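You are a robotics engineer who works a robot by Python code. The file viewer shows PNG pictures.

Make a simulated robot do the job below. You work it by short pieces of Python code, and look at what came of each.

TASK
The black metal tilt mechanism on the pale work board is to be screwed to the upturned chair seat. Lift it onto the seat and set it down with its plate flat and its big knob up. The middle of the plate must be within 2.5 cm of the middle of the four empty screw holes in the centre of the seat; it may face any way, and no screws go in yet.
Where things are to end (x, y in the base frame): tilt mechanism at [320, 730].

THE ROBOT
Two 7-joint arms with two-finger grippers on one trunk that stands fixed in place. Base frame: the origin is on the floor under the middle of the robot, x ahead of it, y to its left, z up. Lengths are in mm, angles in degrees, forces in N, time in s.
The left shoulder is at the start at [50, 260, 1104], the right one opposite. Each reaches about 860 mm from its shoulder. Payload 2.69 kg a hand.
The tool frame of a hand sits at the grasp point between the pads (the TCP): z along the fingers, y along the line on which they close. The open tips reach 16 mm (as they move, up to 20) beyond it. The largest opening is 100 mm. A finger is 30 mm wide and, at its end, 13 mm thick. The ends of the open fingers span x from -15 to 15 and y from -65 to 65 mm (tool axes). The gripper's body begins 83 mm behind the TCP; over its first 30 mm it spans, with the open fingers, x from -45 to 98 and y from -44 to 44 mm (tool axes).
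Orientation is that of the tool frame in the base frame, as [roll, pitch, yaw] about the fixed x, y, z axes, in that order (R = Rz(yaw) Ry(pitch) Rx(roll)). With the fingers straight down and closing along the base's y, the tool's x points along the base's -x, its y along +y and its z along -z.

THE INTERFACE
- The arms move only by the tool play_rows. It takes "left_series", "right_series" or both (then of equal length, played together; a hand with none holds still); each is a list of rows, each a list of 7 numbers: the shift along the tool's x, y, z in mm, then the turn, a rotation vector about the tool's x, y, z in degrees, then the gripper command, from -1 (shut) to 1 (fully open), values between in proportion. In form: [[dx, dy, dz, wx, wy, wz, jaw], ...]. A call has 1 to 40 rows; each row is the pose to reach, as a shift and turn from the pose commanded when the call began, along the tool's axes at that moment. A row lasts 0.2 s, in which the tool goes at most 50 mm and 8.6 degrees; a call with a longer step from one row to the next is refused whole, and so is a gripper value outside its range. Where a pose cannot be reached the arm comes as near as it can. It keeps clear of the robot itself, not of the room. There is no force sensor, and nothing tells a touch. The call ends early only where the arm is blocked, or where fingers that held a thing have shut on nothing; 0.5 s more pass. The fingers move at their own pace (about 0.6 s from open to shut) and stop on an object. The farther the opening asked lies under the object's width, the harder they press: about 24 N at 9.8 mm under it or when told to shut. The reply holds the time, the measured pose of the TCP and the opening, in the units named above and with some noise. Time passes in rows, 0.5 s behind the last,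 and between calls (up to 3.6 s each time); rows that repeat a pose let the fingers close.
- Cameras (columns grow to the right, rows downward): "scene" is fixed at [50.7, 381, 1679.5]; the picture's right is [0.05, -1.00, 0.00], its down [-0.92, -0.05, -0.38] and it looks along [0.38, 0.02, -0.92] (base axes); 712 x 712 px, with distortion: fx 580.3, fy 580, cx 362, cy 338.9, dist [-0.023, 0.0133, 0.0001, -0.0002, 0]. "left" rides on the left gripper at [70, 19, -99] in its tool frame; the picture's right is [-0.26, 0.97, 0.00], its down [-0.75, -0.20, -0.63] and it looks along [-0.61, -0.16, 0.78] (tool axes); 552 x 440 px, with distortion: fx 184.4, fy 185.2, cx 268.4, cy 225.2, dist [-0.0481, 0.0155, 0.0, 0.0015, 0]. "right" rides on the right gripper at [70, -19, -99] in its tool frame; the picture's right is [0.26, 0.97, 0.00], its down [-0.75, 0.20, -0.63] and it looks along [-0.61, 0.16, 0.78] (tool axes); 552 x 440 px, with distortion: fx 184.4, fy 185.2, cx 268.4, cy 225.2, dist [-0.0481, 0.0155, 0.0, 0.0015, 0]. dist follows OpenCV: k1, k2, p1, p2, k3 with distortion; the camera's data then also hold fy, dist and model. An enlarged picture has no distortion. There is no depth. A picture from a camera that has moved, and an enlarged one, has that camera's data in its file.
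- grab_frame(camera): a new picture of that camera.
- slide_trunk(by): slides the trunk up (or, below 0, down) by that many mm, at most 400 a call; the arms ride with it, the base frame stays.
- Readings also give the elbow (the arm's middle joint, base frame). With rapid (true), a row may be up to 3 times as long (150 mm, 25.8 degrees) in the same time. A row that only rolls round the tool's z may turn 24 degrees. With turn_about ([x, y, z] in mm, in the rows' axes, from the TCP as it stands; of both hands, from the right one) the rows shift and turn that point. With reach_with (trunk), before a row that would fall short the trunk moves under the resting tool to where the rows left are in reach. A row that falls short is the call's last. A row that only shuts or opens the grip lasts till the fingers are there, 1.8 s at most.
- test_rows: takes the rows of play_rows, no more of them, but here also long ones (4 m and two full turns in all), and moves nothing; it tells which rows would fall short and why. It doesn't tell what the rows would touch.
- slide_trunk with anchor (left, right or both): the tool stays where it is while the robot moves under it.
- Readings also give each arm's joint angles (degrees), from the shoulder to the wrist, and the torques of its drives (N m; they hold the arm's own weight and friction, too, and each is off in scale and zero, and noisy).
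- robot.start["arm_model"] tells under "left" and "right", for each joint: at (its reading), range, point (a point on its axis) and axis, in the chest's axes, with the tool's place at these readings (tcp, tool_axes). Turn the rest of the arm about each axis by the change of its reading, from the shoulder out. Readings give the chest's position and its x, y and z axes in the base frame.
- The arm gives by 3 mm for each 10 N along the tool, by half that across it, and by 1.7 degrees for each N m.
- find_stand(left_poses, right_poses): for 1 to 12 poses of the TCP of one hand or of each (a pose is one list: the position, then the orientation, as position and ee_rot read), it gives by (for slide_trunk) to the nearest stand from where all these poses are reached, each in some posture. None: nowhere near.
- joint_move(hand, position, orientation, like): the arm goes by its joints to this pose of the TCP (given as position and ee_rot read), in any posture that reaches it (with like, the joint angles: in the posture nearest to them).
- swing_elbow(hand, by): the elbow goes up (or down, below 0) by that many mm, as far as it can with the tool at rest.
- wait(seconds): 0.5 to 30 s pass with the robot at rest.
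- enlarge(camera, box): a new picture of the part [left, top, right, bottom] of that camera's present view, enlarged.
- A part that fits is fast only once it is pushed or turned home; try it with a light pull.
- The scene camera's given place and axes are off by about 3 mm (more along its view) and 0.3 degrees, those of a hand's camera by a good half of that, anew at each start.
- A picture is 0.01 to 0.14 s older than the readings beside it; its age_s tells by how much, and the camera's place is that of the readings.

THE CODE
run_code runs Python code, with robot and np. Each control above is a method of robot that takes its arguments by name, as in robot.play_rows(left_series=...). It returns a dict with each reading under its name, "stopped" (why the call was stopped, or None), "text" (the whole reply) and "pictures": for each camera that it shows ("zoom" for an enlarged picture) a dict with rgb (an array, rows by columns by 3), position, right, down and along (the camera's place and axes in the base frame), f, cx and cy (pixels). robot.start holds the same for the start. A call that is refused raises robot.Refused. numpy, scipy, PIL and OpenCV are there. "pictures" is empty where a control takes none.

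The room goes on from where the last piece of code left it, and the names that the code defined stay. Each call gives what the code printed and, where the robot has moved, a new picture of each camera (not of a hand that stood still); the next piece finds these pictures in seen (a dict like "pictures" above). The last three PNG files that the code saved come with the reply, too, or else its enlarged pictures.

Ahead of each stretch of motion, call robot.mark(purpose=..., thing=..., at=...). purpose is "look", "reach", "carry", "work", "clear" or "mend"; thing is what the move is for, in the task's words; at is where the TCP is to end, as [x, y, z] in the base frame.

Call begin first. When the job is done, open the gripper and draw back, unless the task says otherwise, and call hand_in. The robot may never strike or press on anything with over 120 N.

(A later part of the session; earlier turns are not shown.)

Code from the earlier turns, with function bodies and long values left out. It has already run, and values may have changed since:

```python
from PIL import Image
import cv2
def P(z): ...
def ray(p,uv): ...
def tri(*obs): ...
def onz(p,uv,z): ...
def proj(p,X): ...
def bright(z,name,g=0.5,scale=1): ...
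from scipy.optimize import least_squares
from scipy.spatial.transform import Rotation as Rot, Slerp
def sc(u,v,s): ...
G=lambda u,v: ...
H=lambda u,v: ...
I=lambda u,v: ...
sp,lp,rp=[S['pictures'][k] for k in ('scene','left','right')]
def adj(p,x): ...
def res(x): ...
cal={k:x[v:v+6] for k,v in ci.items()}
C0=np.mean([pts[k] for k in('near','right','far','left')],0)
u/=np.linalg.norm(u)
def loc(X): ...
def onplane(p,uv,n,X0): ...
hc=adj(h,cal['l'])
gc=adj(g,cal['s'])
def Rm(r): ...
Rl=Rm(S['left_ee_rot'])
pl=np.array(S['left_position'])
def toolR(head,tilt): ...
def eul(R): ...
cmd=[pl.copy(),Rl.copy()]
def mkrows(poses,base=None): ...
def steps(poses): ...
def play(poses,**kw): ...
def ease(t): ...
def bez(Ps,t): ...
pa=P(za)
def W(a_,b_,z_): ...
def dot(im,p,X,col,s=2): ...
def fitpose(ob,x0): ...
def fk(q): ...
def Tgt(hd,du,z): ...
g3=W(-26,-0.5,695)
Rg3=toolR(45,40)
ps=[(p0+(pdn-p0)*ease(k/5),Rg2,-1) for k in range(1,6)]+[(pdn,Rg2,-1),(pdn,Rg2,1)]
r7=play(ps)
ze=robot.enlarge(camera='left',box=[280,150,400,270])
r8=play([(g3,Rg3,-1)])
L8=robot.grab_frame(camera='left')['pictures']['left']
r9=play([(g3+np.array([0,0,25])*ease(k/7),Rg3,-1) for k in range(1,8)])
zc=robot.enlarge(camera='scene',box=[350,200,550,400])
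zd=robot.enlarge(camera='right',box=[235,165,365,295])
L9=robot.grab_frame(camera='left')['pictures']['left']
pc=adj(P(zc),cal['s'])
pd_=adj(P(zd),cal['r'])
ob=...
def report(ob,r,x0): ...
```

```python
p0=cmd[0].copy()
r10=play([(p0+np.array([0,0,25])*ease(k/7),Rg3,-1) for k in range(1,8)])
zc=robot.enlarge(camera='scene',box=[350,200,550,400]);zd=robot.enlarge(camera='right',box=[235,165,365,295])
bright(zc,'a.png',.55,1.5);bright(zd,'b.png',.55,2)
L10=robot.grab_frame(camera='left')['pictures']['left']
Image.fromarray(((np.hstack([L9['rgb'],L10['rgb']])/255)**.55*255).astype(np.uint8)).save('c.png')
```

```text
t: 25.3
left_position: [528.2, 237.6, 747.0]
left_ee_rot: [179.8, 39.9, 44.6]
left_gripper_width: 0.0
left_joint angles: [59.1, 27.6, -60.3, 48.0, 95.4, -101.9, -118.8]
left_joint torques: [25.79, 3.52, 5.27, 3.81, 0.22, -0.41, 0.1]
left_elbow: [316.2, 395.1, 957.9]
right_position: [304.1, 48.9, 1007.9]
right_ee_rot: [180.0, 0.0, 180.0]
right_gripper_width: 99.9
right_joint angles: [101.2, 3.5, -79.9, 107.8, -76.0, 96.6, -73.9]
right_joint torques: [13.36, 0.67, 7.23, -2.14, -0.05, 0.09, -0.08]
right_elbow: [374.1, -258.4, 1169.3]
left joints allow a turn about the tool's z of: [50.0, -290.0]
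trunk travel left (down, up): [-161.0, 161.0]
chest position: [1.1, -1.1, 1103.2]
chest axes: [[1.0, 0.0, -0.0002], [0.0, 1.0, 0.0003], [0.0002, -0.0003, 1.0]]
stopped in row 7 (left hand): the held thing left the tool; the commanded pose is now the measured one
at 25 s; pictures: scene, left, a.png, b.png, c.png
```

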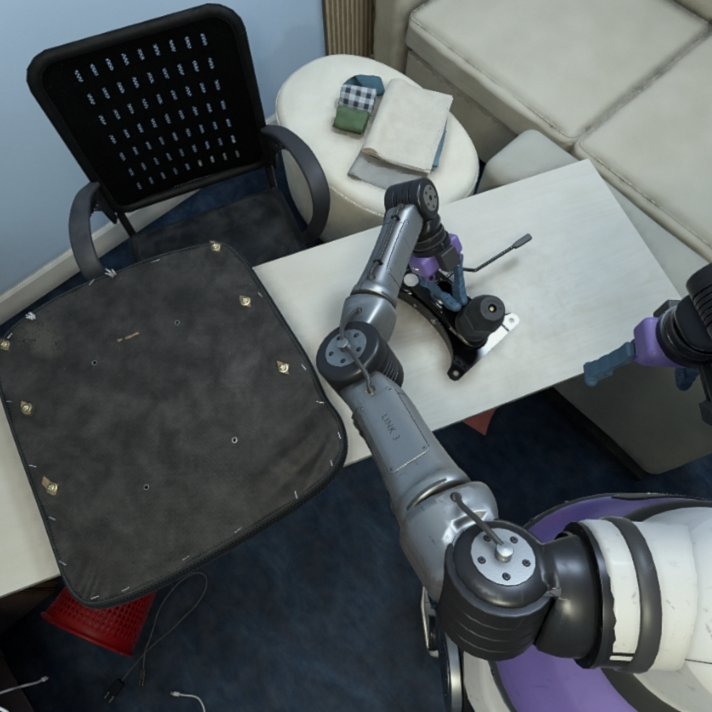

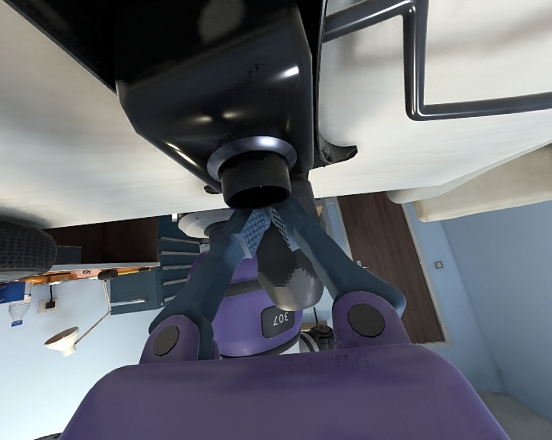

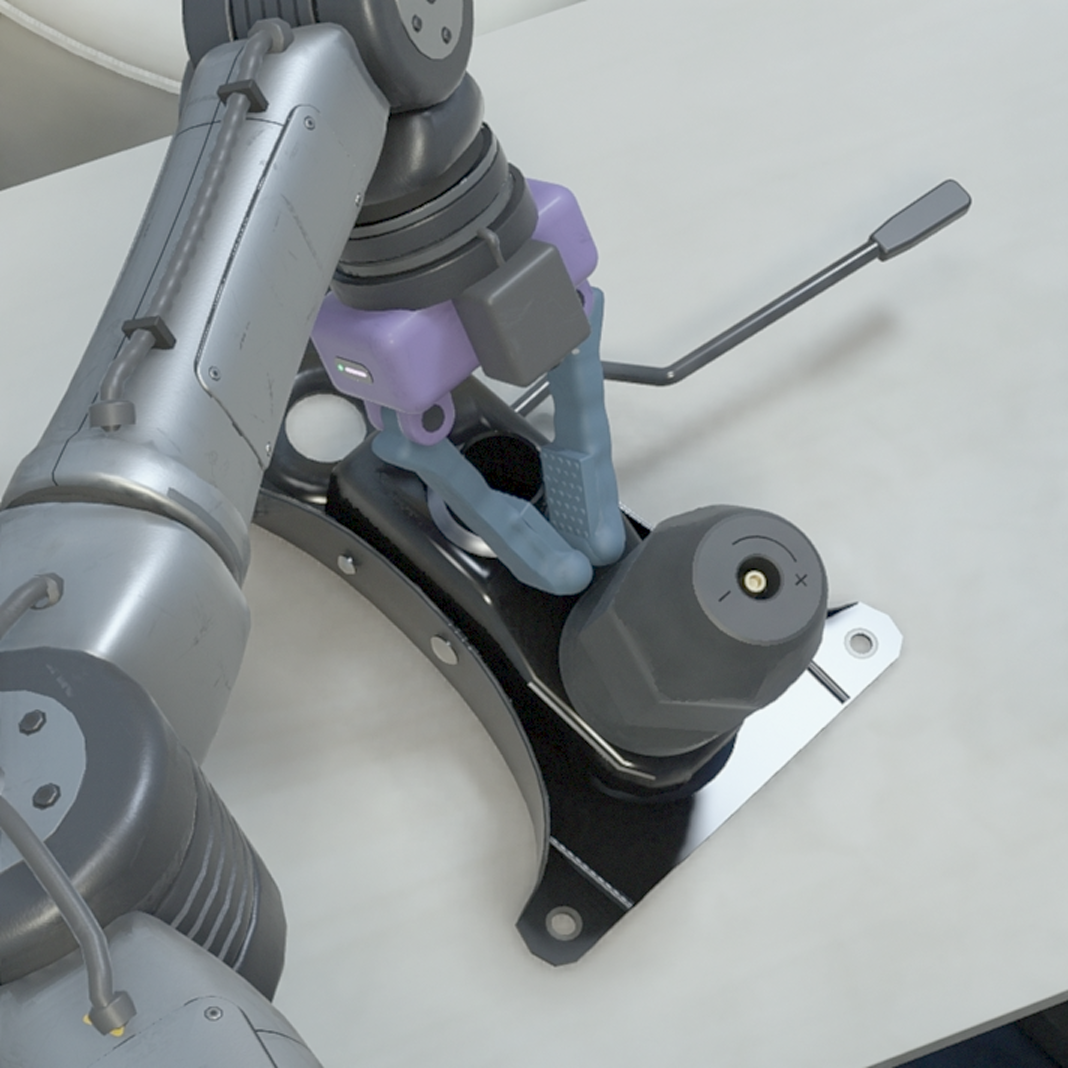

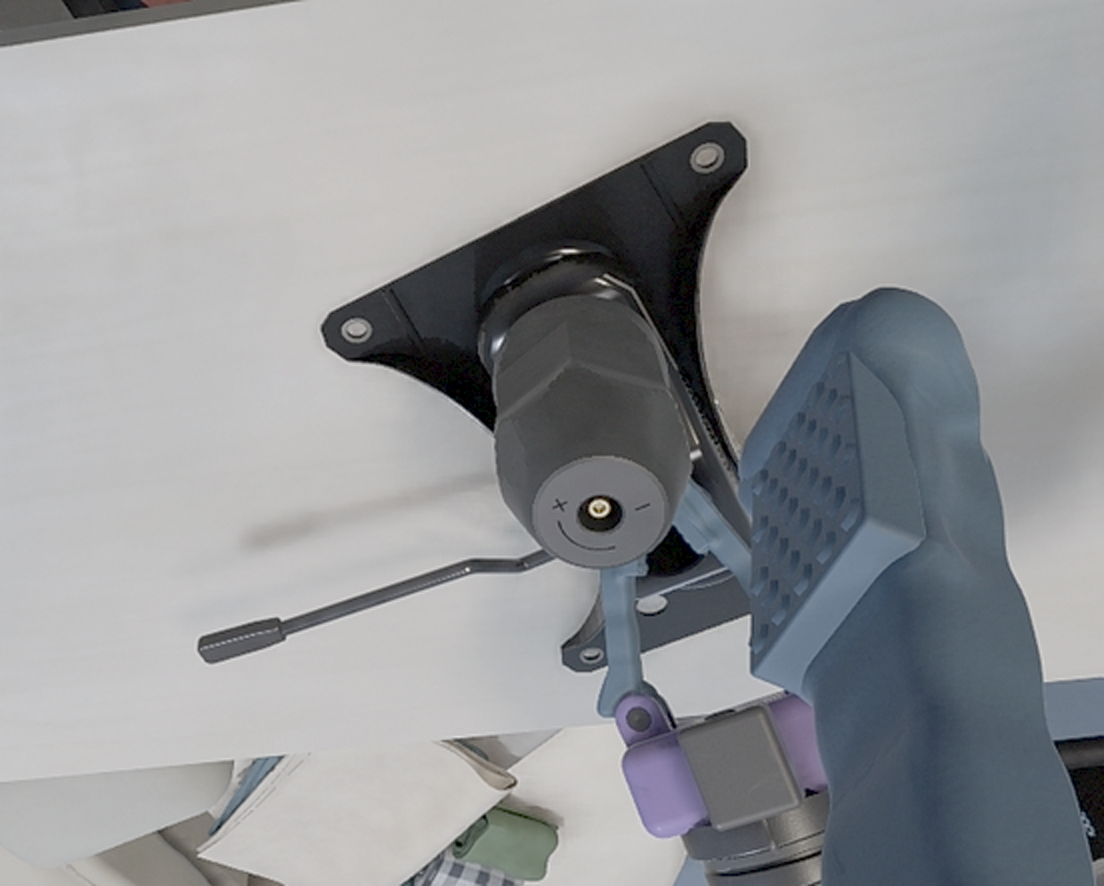

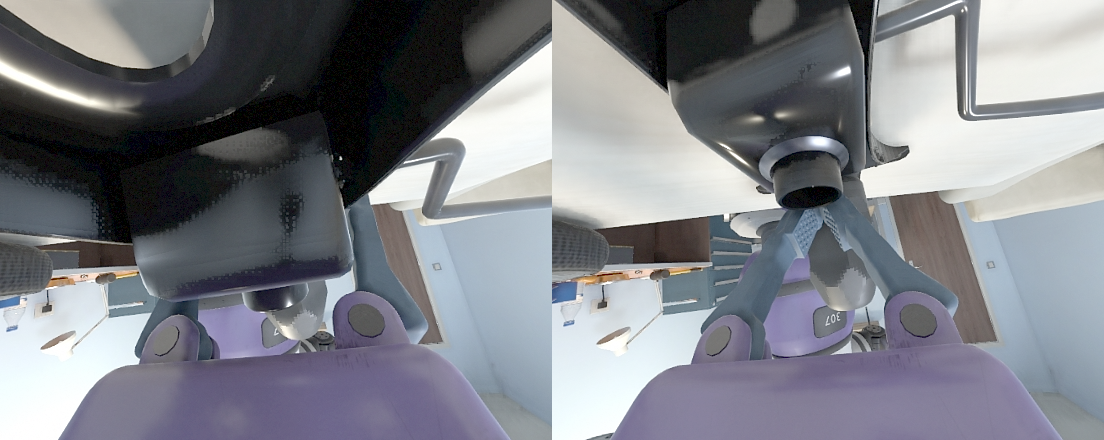

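```python
cmd[0]=np.array(r10['left_position']);cmd[1]=Rm(r10['left_ee_rot'])
pc=adj(P(zc),cal['s']);pd_=adj(P(zd),cal['r'])
ob=[(n,pc,sc(*uv,1.5)) for n,uv in [('near',(563,923)),('right',(860,643)),('brass',(755,580)),('knobplus',(801,579)),('knobminus',(725,596)),('riv2',(346,564)),('riv1',(443,650))]]
ob+=[(n,pd_,sc(*uv,2)) for n,uv in [('near',(707,157)),('right',(356,329)),('brass',(599,507)),('knobplus',(560,504)),('knobminus',(643,506)),('far',(591,655))]]
x10=report(ob,r10,np.r_[C0,0,0,45])
pp,ax,t=fk(r9['left_joint angles'])
lev=np.array([ax[k]@np.cross(t+np.array([13,13,0])-pp[k],[0,0,1])/1000 for k in range(7)])
dt=np.array(r9['left_joint torques'])-(np.array(r7['left_joint torques'])+r10['left_joint torques'])/2
print(lev.round(3),dt.round(2),(dt/lev).round(1))
zk1=robot.enlarge(camera='scene',box=[440,280,520,360]);zk2=robot.enlarge(camera='right',box=[280,195,340,255]);zk3=robot.enlarge(camera='left',box=[130,150,420,380])
bright(zk1,'a.png',.45,1.5);bright(zk2,'b.png',.45,2);bright(zk3,'c.png',.5,2)
```

```text
[ 5.540e+02  2.622e+02  6.708e+02  1.000e-01 -1.000e-01  4.610e+01] [ 0.7 -0.6 -0.1 -0.4  0.2 -0.2  0.1 -0.4 -0.  -0.8  0.5 -0.5  0.9 -0.7
  0.8 -0.3  2.1 -0.6  0.5 -1.2  0.7 -1.3  0.3 -1.2  1.4 -1.9]
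[584.9 416.9 671.2]
[707.5 299.1 670.8]
[400.6 225.2 670.7]
[523.1 107.4 670.3]
tcp [-35.5   1.8  76.3]
heel low [-13.6   1.3  85.3]
heel high [-30.4   1.8  99.5]
cam [ 81.3 -19.9 107.2]
bound [ 92.5 -20.4  77. ]
bound2 [106.6 -20.6  93.9]
[ 0.49  -0.005  0.218  0.143  0.095 -0.059 -0.   ] [ 9.31 -0.68  3.31  2.96  1.23 -1.1  -0.14] [  19.   124.6   15.2   20.6   12.9   18.5 2989.5]
at 25 s; pictures: a.png, b.png, c.png
```

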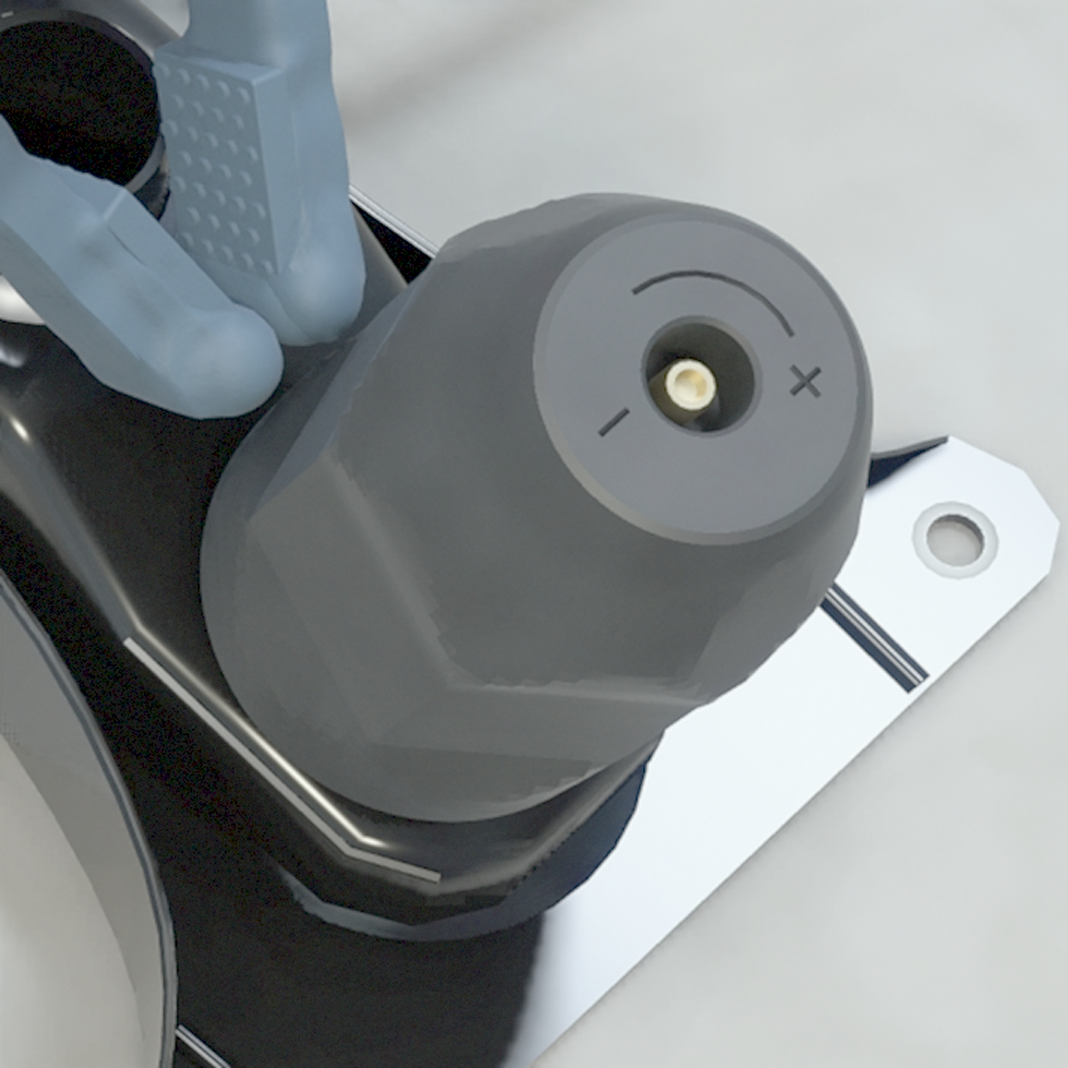

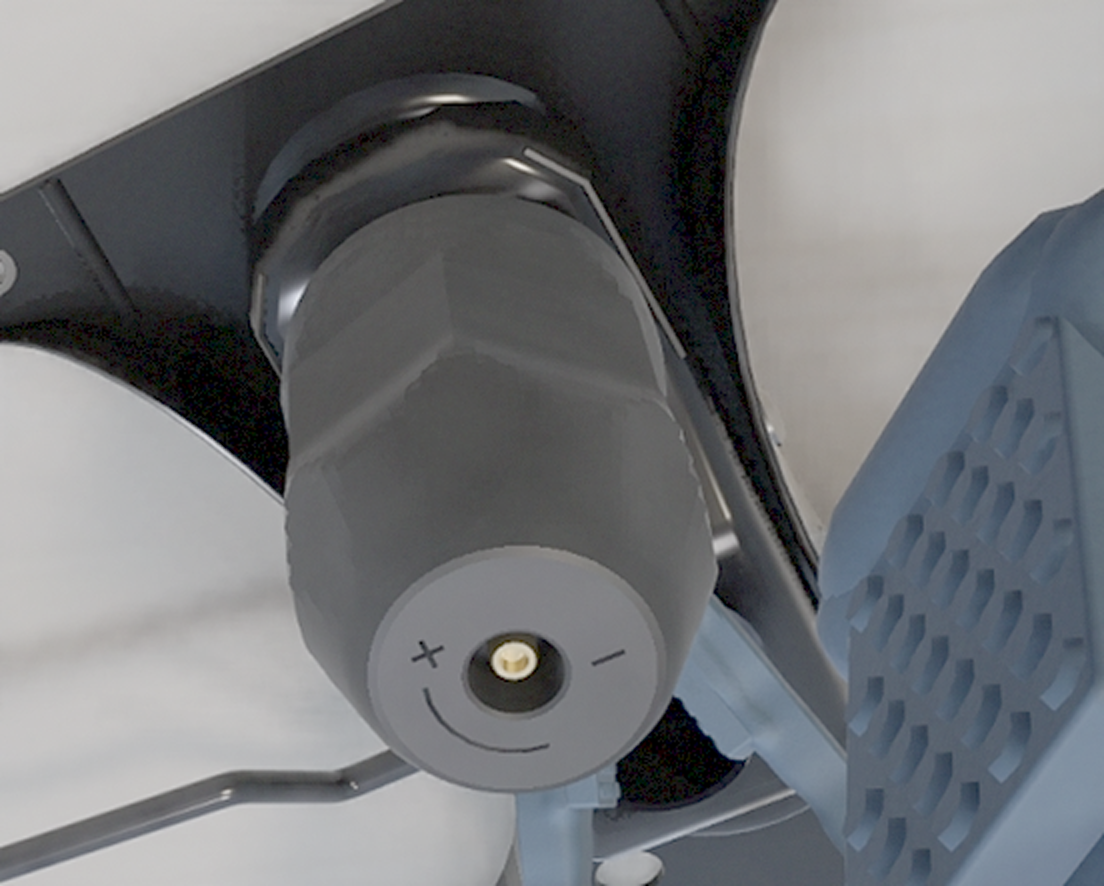

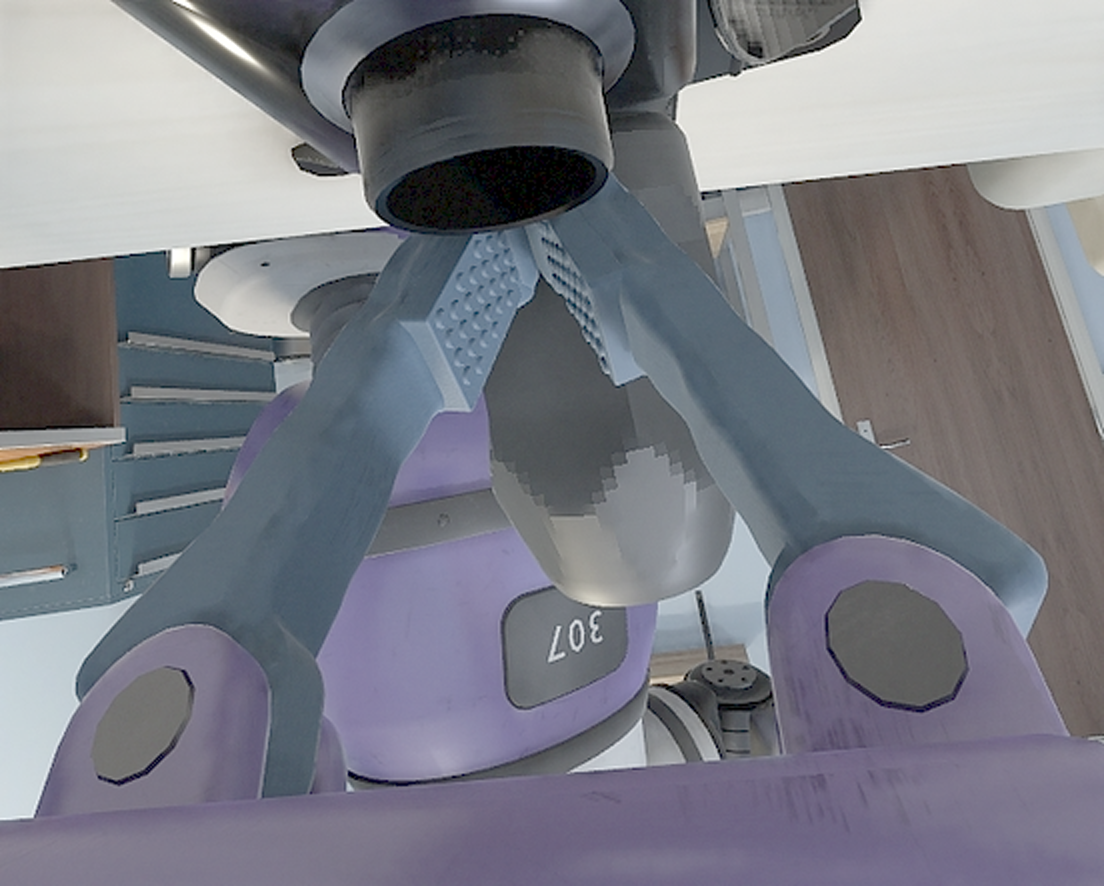

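```python
k1,k2,k3=adj(P(zk1),cal['s']),adj(P(zk2),cal['r']),P(zk3)
RM=Rm([0,0,x10[5]]);CM=x10[:3].copy()
def M(X): return (RM.T@(X-CM)).round(1)
def tr2(s_,r_): X,er=tri((k1,sc(*s_,1.5)),(k2,sc(*r_,2)));return M(X),er
print('top centre',tr2((701,376),(516,674)))
print('hexA',tr2((455,680),(665,400)));print('hexB',tr2((700,700),(450,342)))
print('hexA low',tr2((372,740),(635,295)));print('hexB low',tr2((610,762),(445,245)))
rim=[(k1,sc(*q,1.5)) for q in [(534,370),(560,270),(700,546),(600,505),(820,495),(865,390),(700,212)]]+[(k2,sc(*q,2)) for q in [(367,680),(520,545),(665,670),(515,792),(410,590),(620,580)]]
bas=[(k1,sc(*q,1.5)) for q in [(201,570),(215,490),(230,685),(300,765),(380,808),(460,821),(540,808)]]+[(k2,sc(*q,2)) for q in [(460,195),(380,215),(320,270),(550,208),(600,242)]]
def circ(x,ob,s,r):
    ax=RM@np.array([-np.sin(np.radians(x[3])),0,np.cos(np.radians(x[3]))]);c_=CM+RM@x[:3]-s*ax
    return [np.linalg.norm(onplane(p,uv,ax,c_)-c_)-r for p,uv in ob]
s=least_squares(lambda x:circ(x,rim,0,x[4])+circ(x,bas,x[5],x[6]),[-105,0,143,12,23,100,29]);print(s.x.round(1),s.fun.round(1))
kx=s.x;kax=RM@np.array([-np.sin(np.radians(kx[3])),0,np.cos(np.radians(kx[3]))]);ktop=CM+RM@kx[:3];print(ktop,kax)
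def sil(p,uv,top=ktop,ax=kax):
    o,dd=ray(p,uv);n=np.cross(dd,ax);n/=np.linalg.norm(n)
    A=np.c_[dd,ax,n];q=np.linalg.solve(A,top-o);return round(q[1],1),round(q[2],1)
print('L now',[sil(k3,sc(*q,2)) for q in [(683,140),(698,220),(706,260),(735,520),(722,565),(487,400),(493,490),(520,540),(545,580)]])
top0=C0+kx[0]*u;top0[2]=672.5+kx[2];ax0=-np.sin(np.radians(kx[3]))*u+[0,0,np.cos(np.radians(kx[3]))]
print('L1 right',[sil(pa,sc(*q,2),top0,ax0) for q in [(634,515),(648,570),(664,630),(679,686),(681,740),(675,790),(668,830)]])
print('L1 left',[sil(pa,sc(*q,2),top0,ax0) for q in [(449,540),(455,590),(466,630),(466,700),(464,745),(478,800),(497,845)]])
R10=cmd[1];p10=cmd[0]
for nm,xx_,qs in [('heel',11,[(428,322),(607,345)]),('heel-',-11,[(470,410),(615,385)]),('inner edge',-6,[(445,412),(400,470),(365,550),(320,650),(645,380),(690,440),(740,520),(770,565)]),('pivot',15,[(143,725),(897,645)]),('knuckle',15,[(268,700),(195,625),(773,620),(870,535)])]:
    print(nm,[(R10.T@(onplane(k3,sc(*q,2),R10[:,0],p10+xx_*R10[:,0])-p10)).round(1)[1:].tolist() for q in qs])
```

```text
top centre (array([-105.1,    0.6,  143.3]), [0.8, 0.8])
hexA (array([-104.4,   33.5,   98.6]), [0.7, 0.7])
hexB (array([-126.5,    8.3,   90.6]), [1.1, 1.1])
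hexA low (array([-96.9,  32.7,  62.4]), [0.3, 0.3])
hexB low (array([-119.8,    9.1,   57.5]), [0.2, 0.2])
[-104.6    0.5  142.5   12.1   21.6  100.8   33.4] [ 0.  -0.2  1.3  1.3 -0.2 -0.2 -0.9  0.7 -0.5 -0.4  0.8 -0.6 -1.   0.2
 -0.1  0.6  0.4  0.4  0.4  0.7 -0.4  0.5 -0.  -0.9 -1.8]
[481.17215736 187.0384384  813.29049592] [-0.14475632 -0.15054753  0.97794736]
L now [(np.float64(102.9), np.float64(32.5)), (np.float64(82.9), np.float64(32.0)), (np.float64(72.9), np.float64(31.9)), (np.float64(7.8), np.float64(25.4)), (np.float64(-3.4), np.float64(20.0)), (np.float64(49.8), np.float64(-29.8)), (np.float64(27.4), np.float64(-33.2)), (np.float64(13.2), np.float64(-29.2)), (np.float64(1.5), np.float64(-25.1))]
L1 right [(np.float64(104.5), np.float64(34.8)), (np.float64(81.9), np.float64(35.0)), (np.float64(59.7), np.float64(35.3)), (np.float64(40.9), np.float64(35.7)), (np.float64(25.2), np.float64(32.6)), (np.float64(11.9), np.float64(27.8)), (np.float64(1.9), np.float64(23.6))]
L1 left [(np.float64(106.8), np.float64(-32.1)), (np.float64(86.1), np.float64(-31.2)), (np.float64(70.7), np.float64(-28.4)), (np.float64(46.3), np.float64(-30.1)), (np.float64(32.1), np.float64(-31.7)), (np.float64(15.8), np.float64(-28.7)), (np.float64(3.2), np.float64(-24.4))]
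heel [[-13.7, -23.7], [11.9, -35.5]]
heel- [[-14.6, -21.9], [10.2, -22.2]]
inner edge [[-16.9, -26.0], [-23.0, -36.0], [-26.1, -48.5], [-29.5, -61.2], [15.3, -26.9], [19.8, -39.2], [23.5, -52.0], [25.4, -58.0]]
pivot [[-32.4, -75.8], [30.4, -76.0]]
knuckle [[-20.6, -74.9], [-31.0, -67.3], [22.3, -73.2], [31.7, -67.4]]
at 25 s; pictures: none, as the robot has not moved
```

```python
def crop(p,name,box=(110,70,480,340),s=3,gm=.4):
    im=((p['rgb'][box[1]:box[3],box[0]:box[2]]/255)**gm*255).astype(np.uint8)
    Image.fromarray(cv2.resize(im,None,fx=s,fy=s,interpolation=cv2.INTER_CUBIC)).save(name)
crop(L8,'a.png');crop(L9,'b.png')
zr=robot.enlarge(camera='right',box=[280,235,340,295]);bright(zr,'c.png',.55,2)
```

```text
at 25 s; pictures: a.png, b.png, c.png
```

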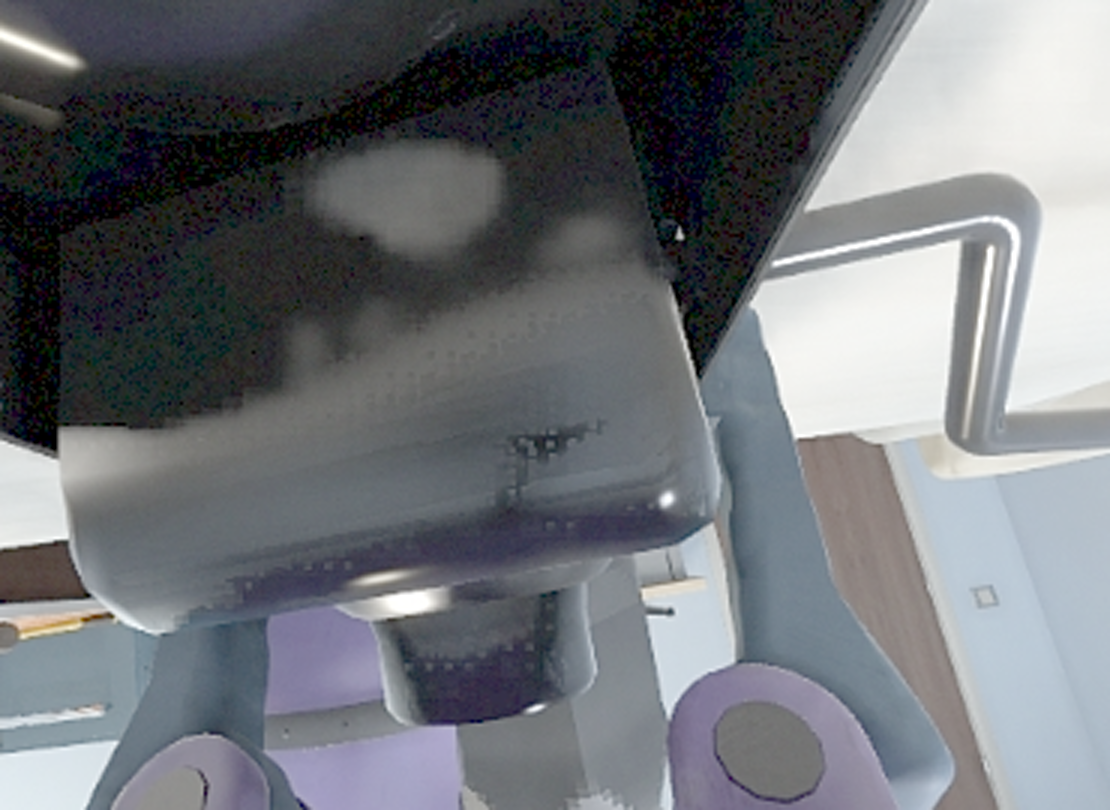

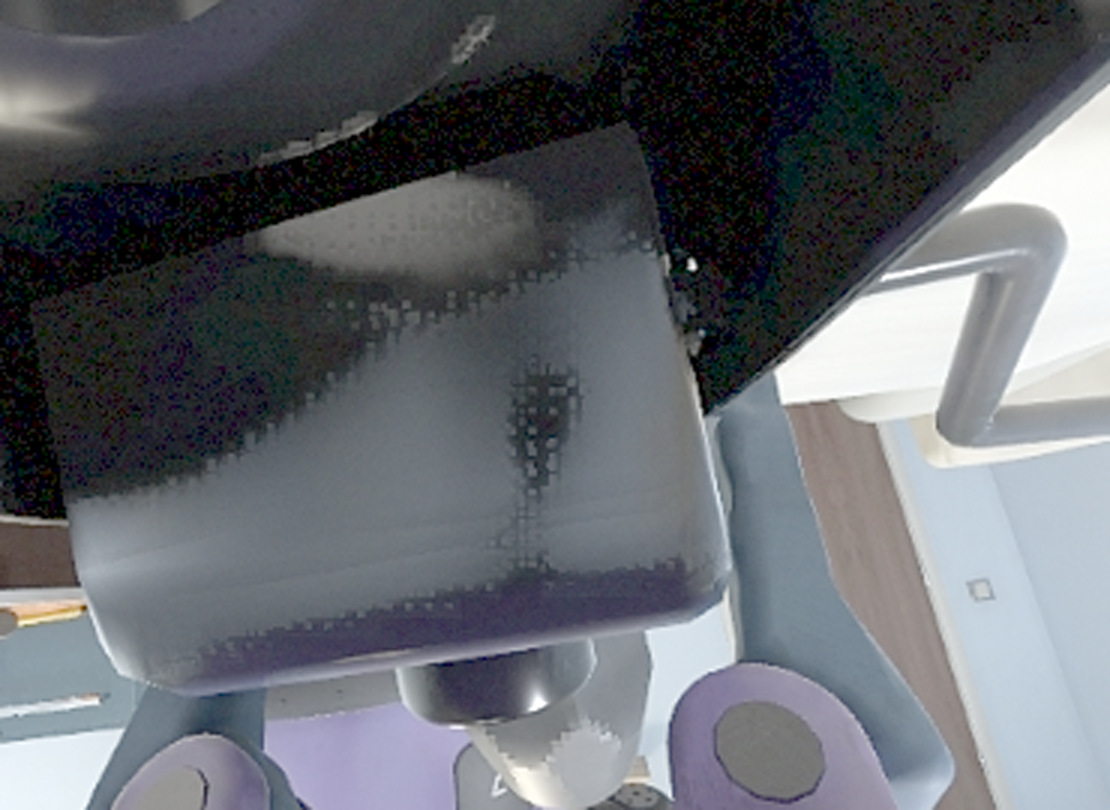

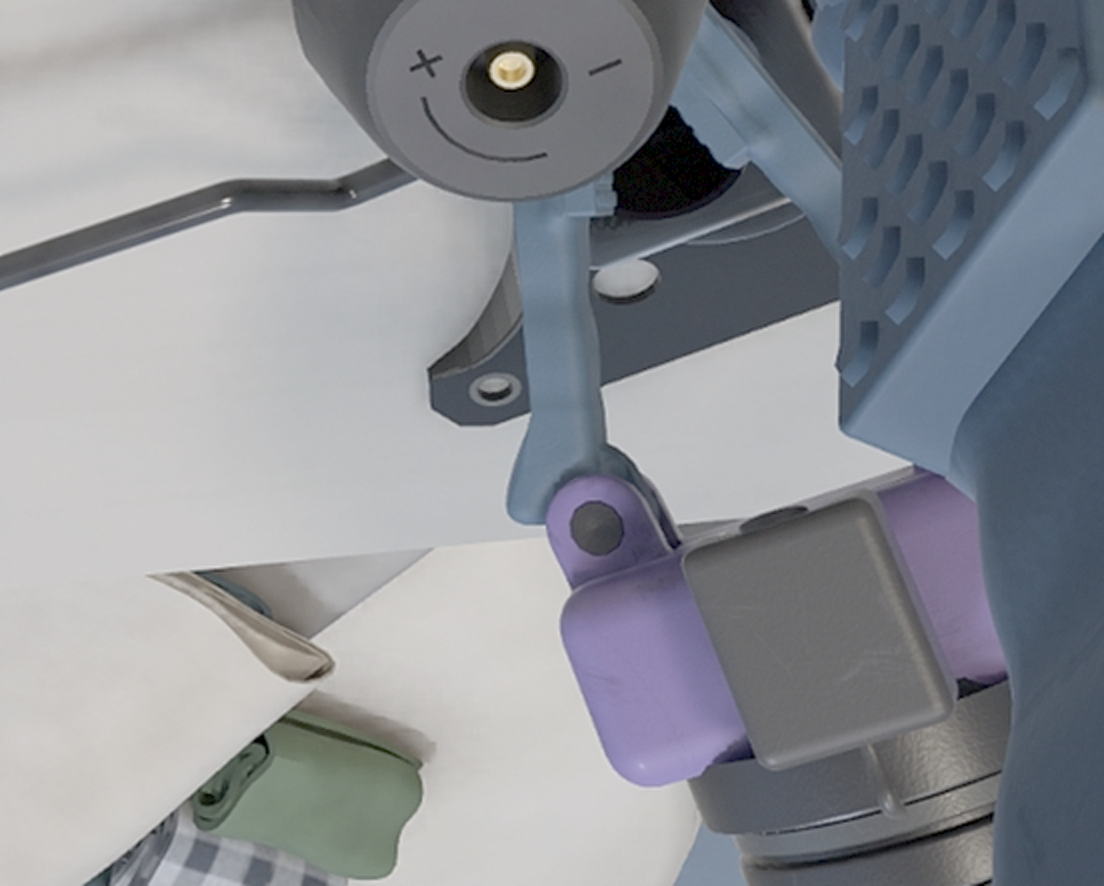

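```python
R8=Rm(r8['left_ee_rot']);p8=np.array(r8['left_position'])
Lt=dict(L8);Lt['position']=R8.T@(L8['position']-p8)
for k in('right','down','along'):Lt[k]=R8.T@L8[k]
print(Lt['position'])
Lt['position']=np.array([70,20,-99.])
cp=lambda q:np.array(sc(*q,3))+[110,70]
feat=[((60,236),(33,308),-32),((604,58),(631,121),32),((160,634),(186,695),-27),((665,549),(675,624),27),((997,208),(1022,243),74),((979,433),(969,425),86),((679,233),(691,264),35)]
A_=[onplane(Lt,cp(q),np.array([0,1.,0]),np.array([0,y,0.])) for q,_,y in feat]
B_=[onplane(Lt,cp(q),np.array([0,1.,0]),np.array([0,y,0.])) for _,q,y in feat]
for X,Y in zip(A_,B_): print(X.round(1),Y.round(1),loc(p8+R8@X))
def rs(x):
    R=Rot.from_rotvec([0,x[2],0],degrees=True).as_matrix();c_=np.array([x[0],0,x[1]])
    return np.concatenate([proj(Lt,c_+R@(X-c_))-cp(q) for X,(_,q,_) in zip(A_,feat)])
s=least_squares(rs,[11,-21,-10]);print(s.x.round(1),s.fun.round(1),loc(p8+R8@[s.x[0],0,s.x[1]]))
# flange top edge: scene against left start picture, point by point along u
fs=[sc(*q,1.5) for q in [(0,348),(70,372),(125,400),(190,448),(250,500),(310,562),(370,628),(415,695),(450,765)]]
fl=[sc(*q,2) for q in [(235,85),(290,160),(370,228),(430,272),(520,322),(600,352),(680,378),(770,391),(850,394),(960,388)]]
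for zz in (704,707,710,713):
    a1=np.array([loc(onz(gc,q,zz)) for q in fs])[::-1];a2=np.array([loc(onz(hc,q,zz)) for q in fl])
    print(zz,[(uu,round(np.interp(uu,a1[:,0],a1[:,1]),1),round(np.interp(uu,a2[:,0],a2[:,1]),1)) for uu in(-45,-30,-15,0,15,30)])
```

```text
[ 69.67763687  17.99941043 -98.51613139]
[ 64.6 -32.  -33.3] [ 60.  -32.  -43.6] [ 45.6  30.7 678.3]
[ 64.2  32.  -29.3] [ 59.6  32.  -39.9] [ 42.7 -33.3 675.6]
[ 29.  -27.  -64.3] [ 21.8 -27.  -67.5] [ 38.3  25.8 725. ]
[ 29.1  27.  -64.5] [ 20.5  27.  -66.7] [ 38.5 -28.2 725.1]
[ 39.1  74.  -32.1] [ 36.6  74.  -36.9] [ 25.3 -75.3 693.9]
[ -0.6  86.  -27.3] [ -0.6  86.  -24.9] [ -8.1 -87.3 715.8]
[ 49.4  35.  -43.1] [ 47.6  35.  -46.8] [ 40.3 -36.3 695.7]
[  7.5 -14.5   8.4] [ 1.5 -6.1 -2.5 -8.1  1.3 -1.4  0.2 -1.1 -1.3  0.7  0.4  3.9  2.6 12.2] [-10.2  -1.3 700.8]
704 [(-45, np.float64(39.4), np.float64(34.7)), (-30, np.float64(36.7), np.float64(30.7)), (-15, np.float64(35.7), np.float64(28.3)), (0, np.float64(35.1), np.float64(29.0)), (15, np.float64(35.7), np.float64(30.3)), (30, np.float64(37.3), np.float64(34.8))]
707 [(-45, np.float64(40.5), np.float64(37.2)), (-30, np.float64(37.9), np.float64(33.2)), (-15, np.float64(36.9), np.float64(31.0)), (0, np.float64(36.3), np.float64(31.6)), (15, np.float64(36.9), np.float64(33.1)), (30, np.float64(38.6), np.float64(37.7))]
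710 [(-45, np.float64(41.5), np.float64(39.8)), (-30, np.float64(39.0), np.float64(35.9)), (-15, np.float64(38.1), np.float64(33.8)), (0, np.float64(37.5), np.float64(34.4)), (15, np.float64(38.2), np.float64(35.8)), (30, np.float64(40.0), np.float64(40.7))]
713 [(-45, np.float64(42.6), np.float64(42.3)), (-30, np.float64(40.2), np.float64(38.5)), (-15, np.float64(39.3), np.float64(36.5)), (0, np.float64(38.7), np.float64(37.2)), (15, np.float64(39.4), np.float64(38.6)), (30, np.float64(41.3), np.float64(43.7))]
at 25 s; pictures: none, as the robot has not moved
```

```python
for p_,uv,yy in [(pc,sc(432,416,1.5),-31.4),(pd_,sc(637,717,2),31.4)]:
    print([(R10.T@(onplane(p_,uv,R10[:,0],p10+xx_*R10[:,0])-p10)).round(1) for xx_ in (-10,-13,-16)])
hd0=float(x10[5]);u2,v2=RM[:,0],RM[:,1]
def W2(a_,b_,z_): X=CM+a_*u2+b_*v2;X[2]=z_;return X
# lateral place by the hand camera: tube rim centre now
print('tube by hand cam',[M(onz(k3,sc(491,188,2),zz)) for zz in (740,743,746)])
print('plate by scene only',M((onz(pc,sc(563,923,1.5),675.5)+onz(pc,sc(860,643,1.5),675.5))/2))
g4=W2(-38.5,-1,692);R4=toolR(hd0,45)
for dz in (0,50,100):
    o=np.array([0,0,dz])
    base=[(g4+o,R4,-1),(g4+o+[0,0,100],R4,-1)]
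    print(dz,robot.test_rows(left_series=mkrows(base))['text'])
    for hd in (90,105,115,122):
        print('  ',hd,robot.test_rows(left_series=mkrows(base+[(np.array([460,490,792])+o,toolR((hd+hd0)/2,45),-1),(Tgt(hd,-38.5,792)+o,toolR(hd,45),-1),(Tgt(hd,-38.5,752)+o,toolR(hd,45),-1)]))['text'][:150])
```

```text
[array([-10. , -32.5, -74.7]), array([-13. , -34. , -76.6]), array([-16. , -35.6, -78.5])]
[array([-10. ,  32.6, -75.1]), array([-13. ,  32.1, -74.9]), array([-16. ,  31.5, -74.8])]
tube by hand cam [array([-12.2,   2.2,  69.2]), array([-4.5,  0.4, 72.2]), array([ 3.2, -1.2, 75.2])]
plate by scene only [-122.2    1.3    4.7]
0 every row is in reach
   90 left hand would fall short: row 4, 5 (row 4: joint 6 at its end (1 is at the shoulder); short by 21.0 mm and 2.0 degrees; the last pose is in reach wi
   105 left hand would fall short: row 5 (row 5: the arm is stretched; short by 16.0 mm and 0.0 degrees; the last pose is in reach with the trunk moved by -5
   115 every row is in reach
   122 every row is in reach
50 every row is in reach
   90 left hand would fall short: row 5 (row 5: joint 5, 6 at its end (1 is at the shoulder); short by 21.0 mm and 0.0 degrees; the last pose is in reach wi
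   105 every row is in reach
   115 every row is in reach
   122 every row is in reach
100 every row is in reach
   90 every row is in reach
   105 every row is in reach
   115 every row is in reach
   122 every row is in reach
at 25 s; pictures: scene
```

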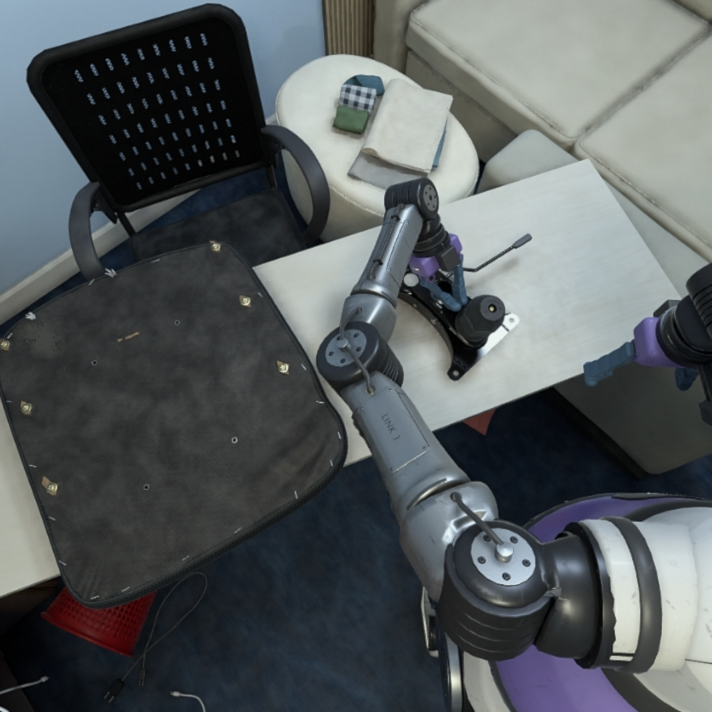

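```python
g4=W2(-38.5,-0.4,692);R4=toolR(hd0,45)
robot.mark(purpose='mend',thing='tilt mechanism',at=g4.round(0).tolist())
r=robot.play_rows(left_series=[[0,0,0,0,0,0,1]]);print(r['left_position'],r['left_gripper_width'],r['stopped'])
r11=robot.slide_trunk(by=-90,anchor='left');print(r11['text'])
```

```text
[528.2, 238.2, 743.7] 99.7 None
t: 28.5
left_position: [529.5, 237.3, 745.2]
left_ee_rot: [179.8, 39.8, 44.7]
left_gripper_width: 99.7
left_joint angles: [63.7, 32.0, -57.0, 58.7, 99.3, -108.6, -108.5]
left_joint torques: [26.63, 1.81, 6.23, 4.06, 0.5, -0.29, -0.03]
left_elbow: [316.3, 422.4, 895.0]
right_position: [304.9, 49.8, 918.0]
right_ee_rot: [180.0, 0.0, 180.0]
right_gripper_width: 99.9
right_joint angles: [101.1, 3.5, -79.9, 107.8, -76.1, 96.7, -73.9]
right_joint torques: [12.84, 0.28, 6.81, -2.04, -0.15, -0.03, -0.02]
right_elbow: [377.4, -260.4, 1082.8]
trunk travel left (down, up): [-71.0, 251.0]
chest position: [-0.3, -0.4, 1014.7]
chest axes: [[1.0, 0.0, 0.0], [0.0, 1.0, 0.0], [0.0, 0.0, 1.0]]
at 29 s; pictures: scene, right, left
```

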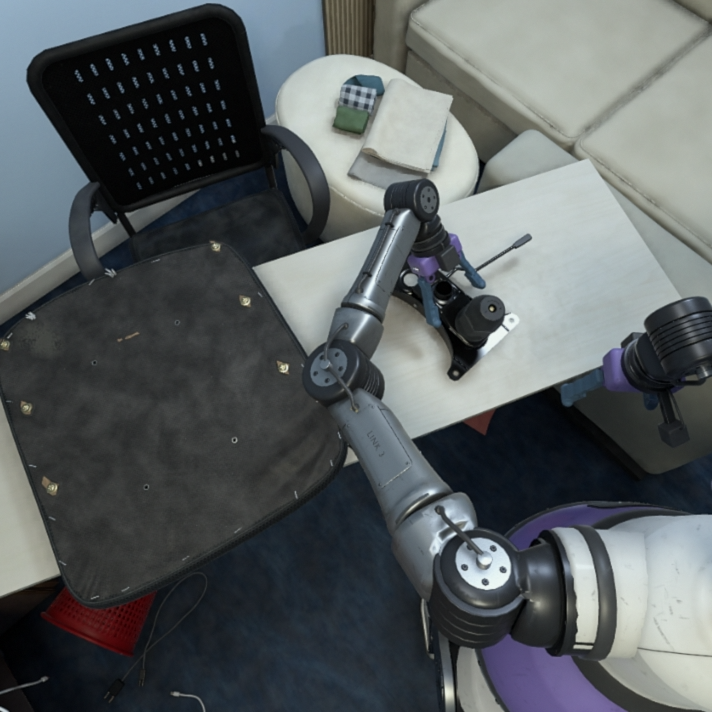

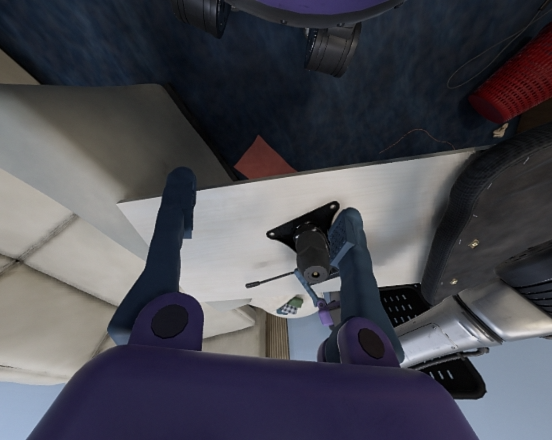

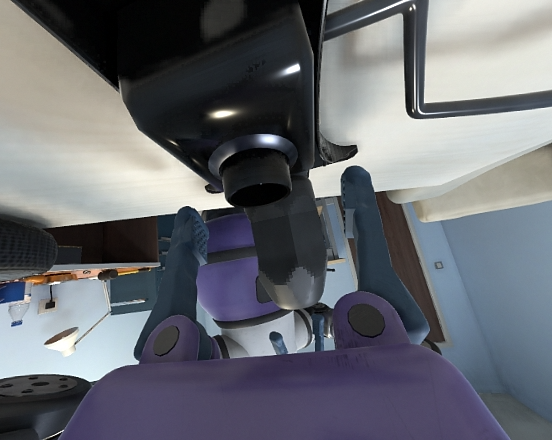

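```python
camt=np.array([70,19,-99.])
Ct=Rl.T@np.c_[lp['right'],lp['down'],lp['along']];camt=Rl.T@(lp['position']-pl)
def meas(n=6):
    ps_=[];Rs=[]
    for _ in range(n):
        q=robot.grab_frame(camera='left')['pictures']['left']
        R=Rot.from_matrix(np.c_[q['right'],q['down'],q['along']]@Ct.T);ps_.append(q['position']-R.as_matrix()@np.array([70,19,-99.]));Rs.append(R)
    return np.mean(ps_,0),Rot.concatenate(Rs).mean().as_matrix(),np.std(ps_,0)
pm,Rme,sd=meas();print(pm.round(1),eul(Rme),sd)
cmd[0]=(pm+np.array(r11['left_position']))/2;cmd[1]=Rme
p0=cmd[0].copy();sl=Slerp([0,1],Rot.from_matrix([cmd[1],R4]))
ps=[(p0+(g4-p0)*np.array([ease(min(1,k/5))]*2+[ease(k/9)]),sl(ease(min(1,k/6))).as_matrix(),1) for k in range(1,10)]
print(robot.test_rows(left_series=mkrows(ps+[(g4+[0,0,100],R4,1),(np.array([460,490,792]),toolR(80,45),1),(Tgt(115,-38.5,792),toolR(115,45),1),(Tgt(115,-38.5,752),toolR(115,45),1)]))['text'])
r12=play(ps)
pm,Rme,sd=meas();print(M(pm),eul(Rme))
zc=robot.enlarge(camera='scene',box=[350,200,550,400]);zd=robot.enlarge(camera='right',box=[235,190,385,330])
bright(zc,'a.png',.55,1.5);bright(zd,'b.png',.55,2)
```

```text
[529.  239.1 746.6] [179.85, 39.78, 44.74] [1.13686838e-13 2.84217094e-14 0.00000000e+00]
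every row is in reach
t: 30.6
left_position: [526.9, 232.9, 690.6]
left_ee_rot: [-179.9, 45.0, 45.9]
left_gripper_width: 99.7
left_joint angles: [60.1, 27.9, -57.0, 48.5, 98.9, -107.0, -115.3]
left_joint torques: [27.74, 2.07, 5.23, 4.39, 0.48, -0.42, 0.02]
left_elbow: [316.1, 399.7, 874.2]
right_position: [304.9, 49.8, 917.5]
right_ee_rot: [180.0, 0.0, 180.0]
right_gripper_width: 99.9
right_joint angles: [101.0, 3.4, -79.9, 107.9, -76.1, 96.6, -73.8]
right_joint torques: [13.22, 1.17, 7.48, -1.65, -0.01, 0.08, 0.02]
right_elbow: [371.8, -260.5, 1080.6]
left joints allow a turn about the tool's z of: [50.0, -290.0]
trunk travel left (down, up): [-71.0, 251.0]
chest position: [-0.3, -0.4, 1014.7]
chest axes: [[1.0, 0.0, 0.0], [0.0, 1.0, 0.0], [0.0, 0.0, 1.0]]
[-39.4  -0.1  21.9] [179.99, 45.02, 46.05]
at 31 s; pictures: scene, left, a.png, b.png
```

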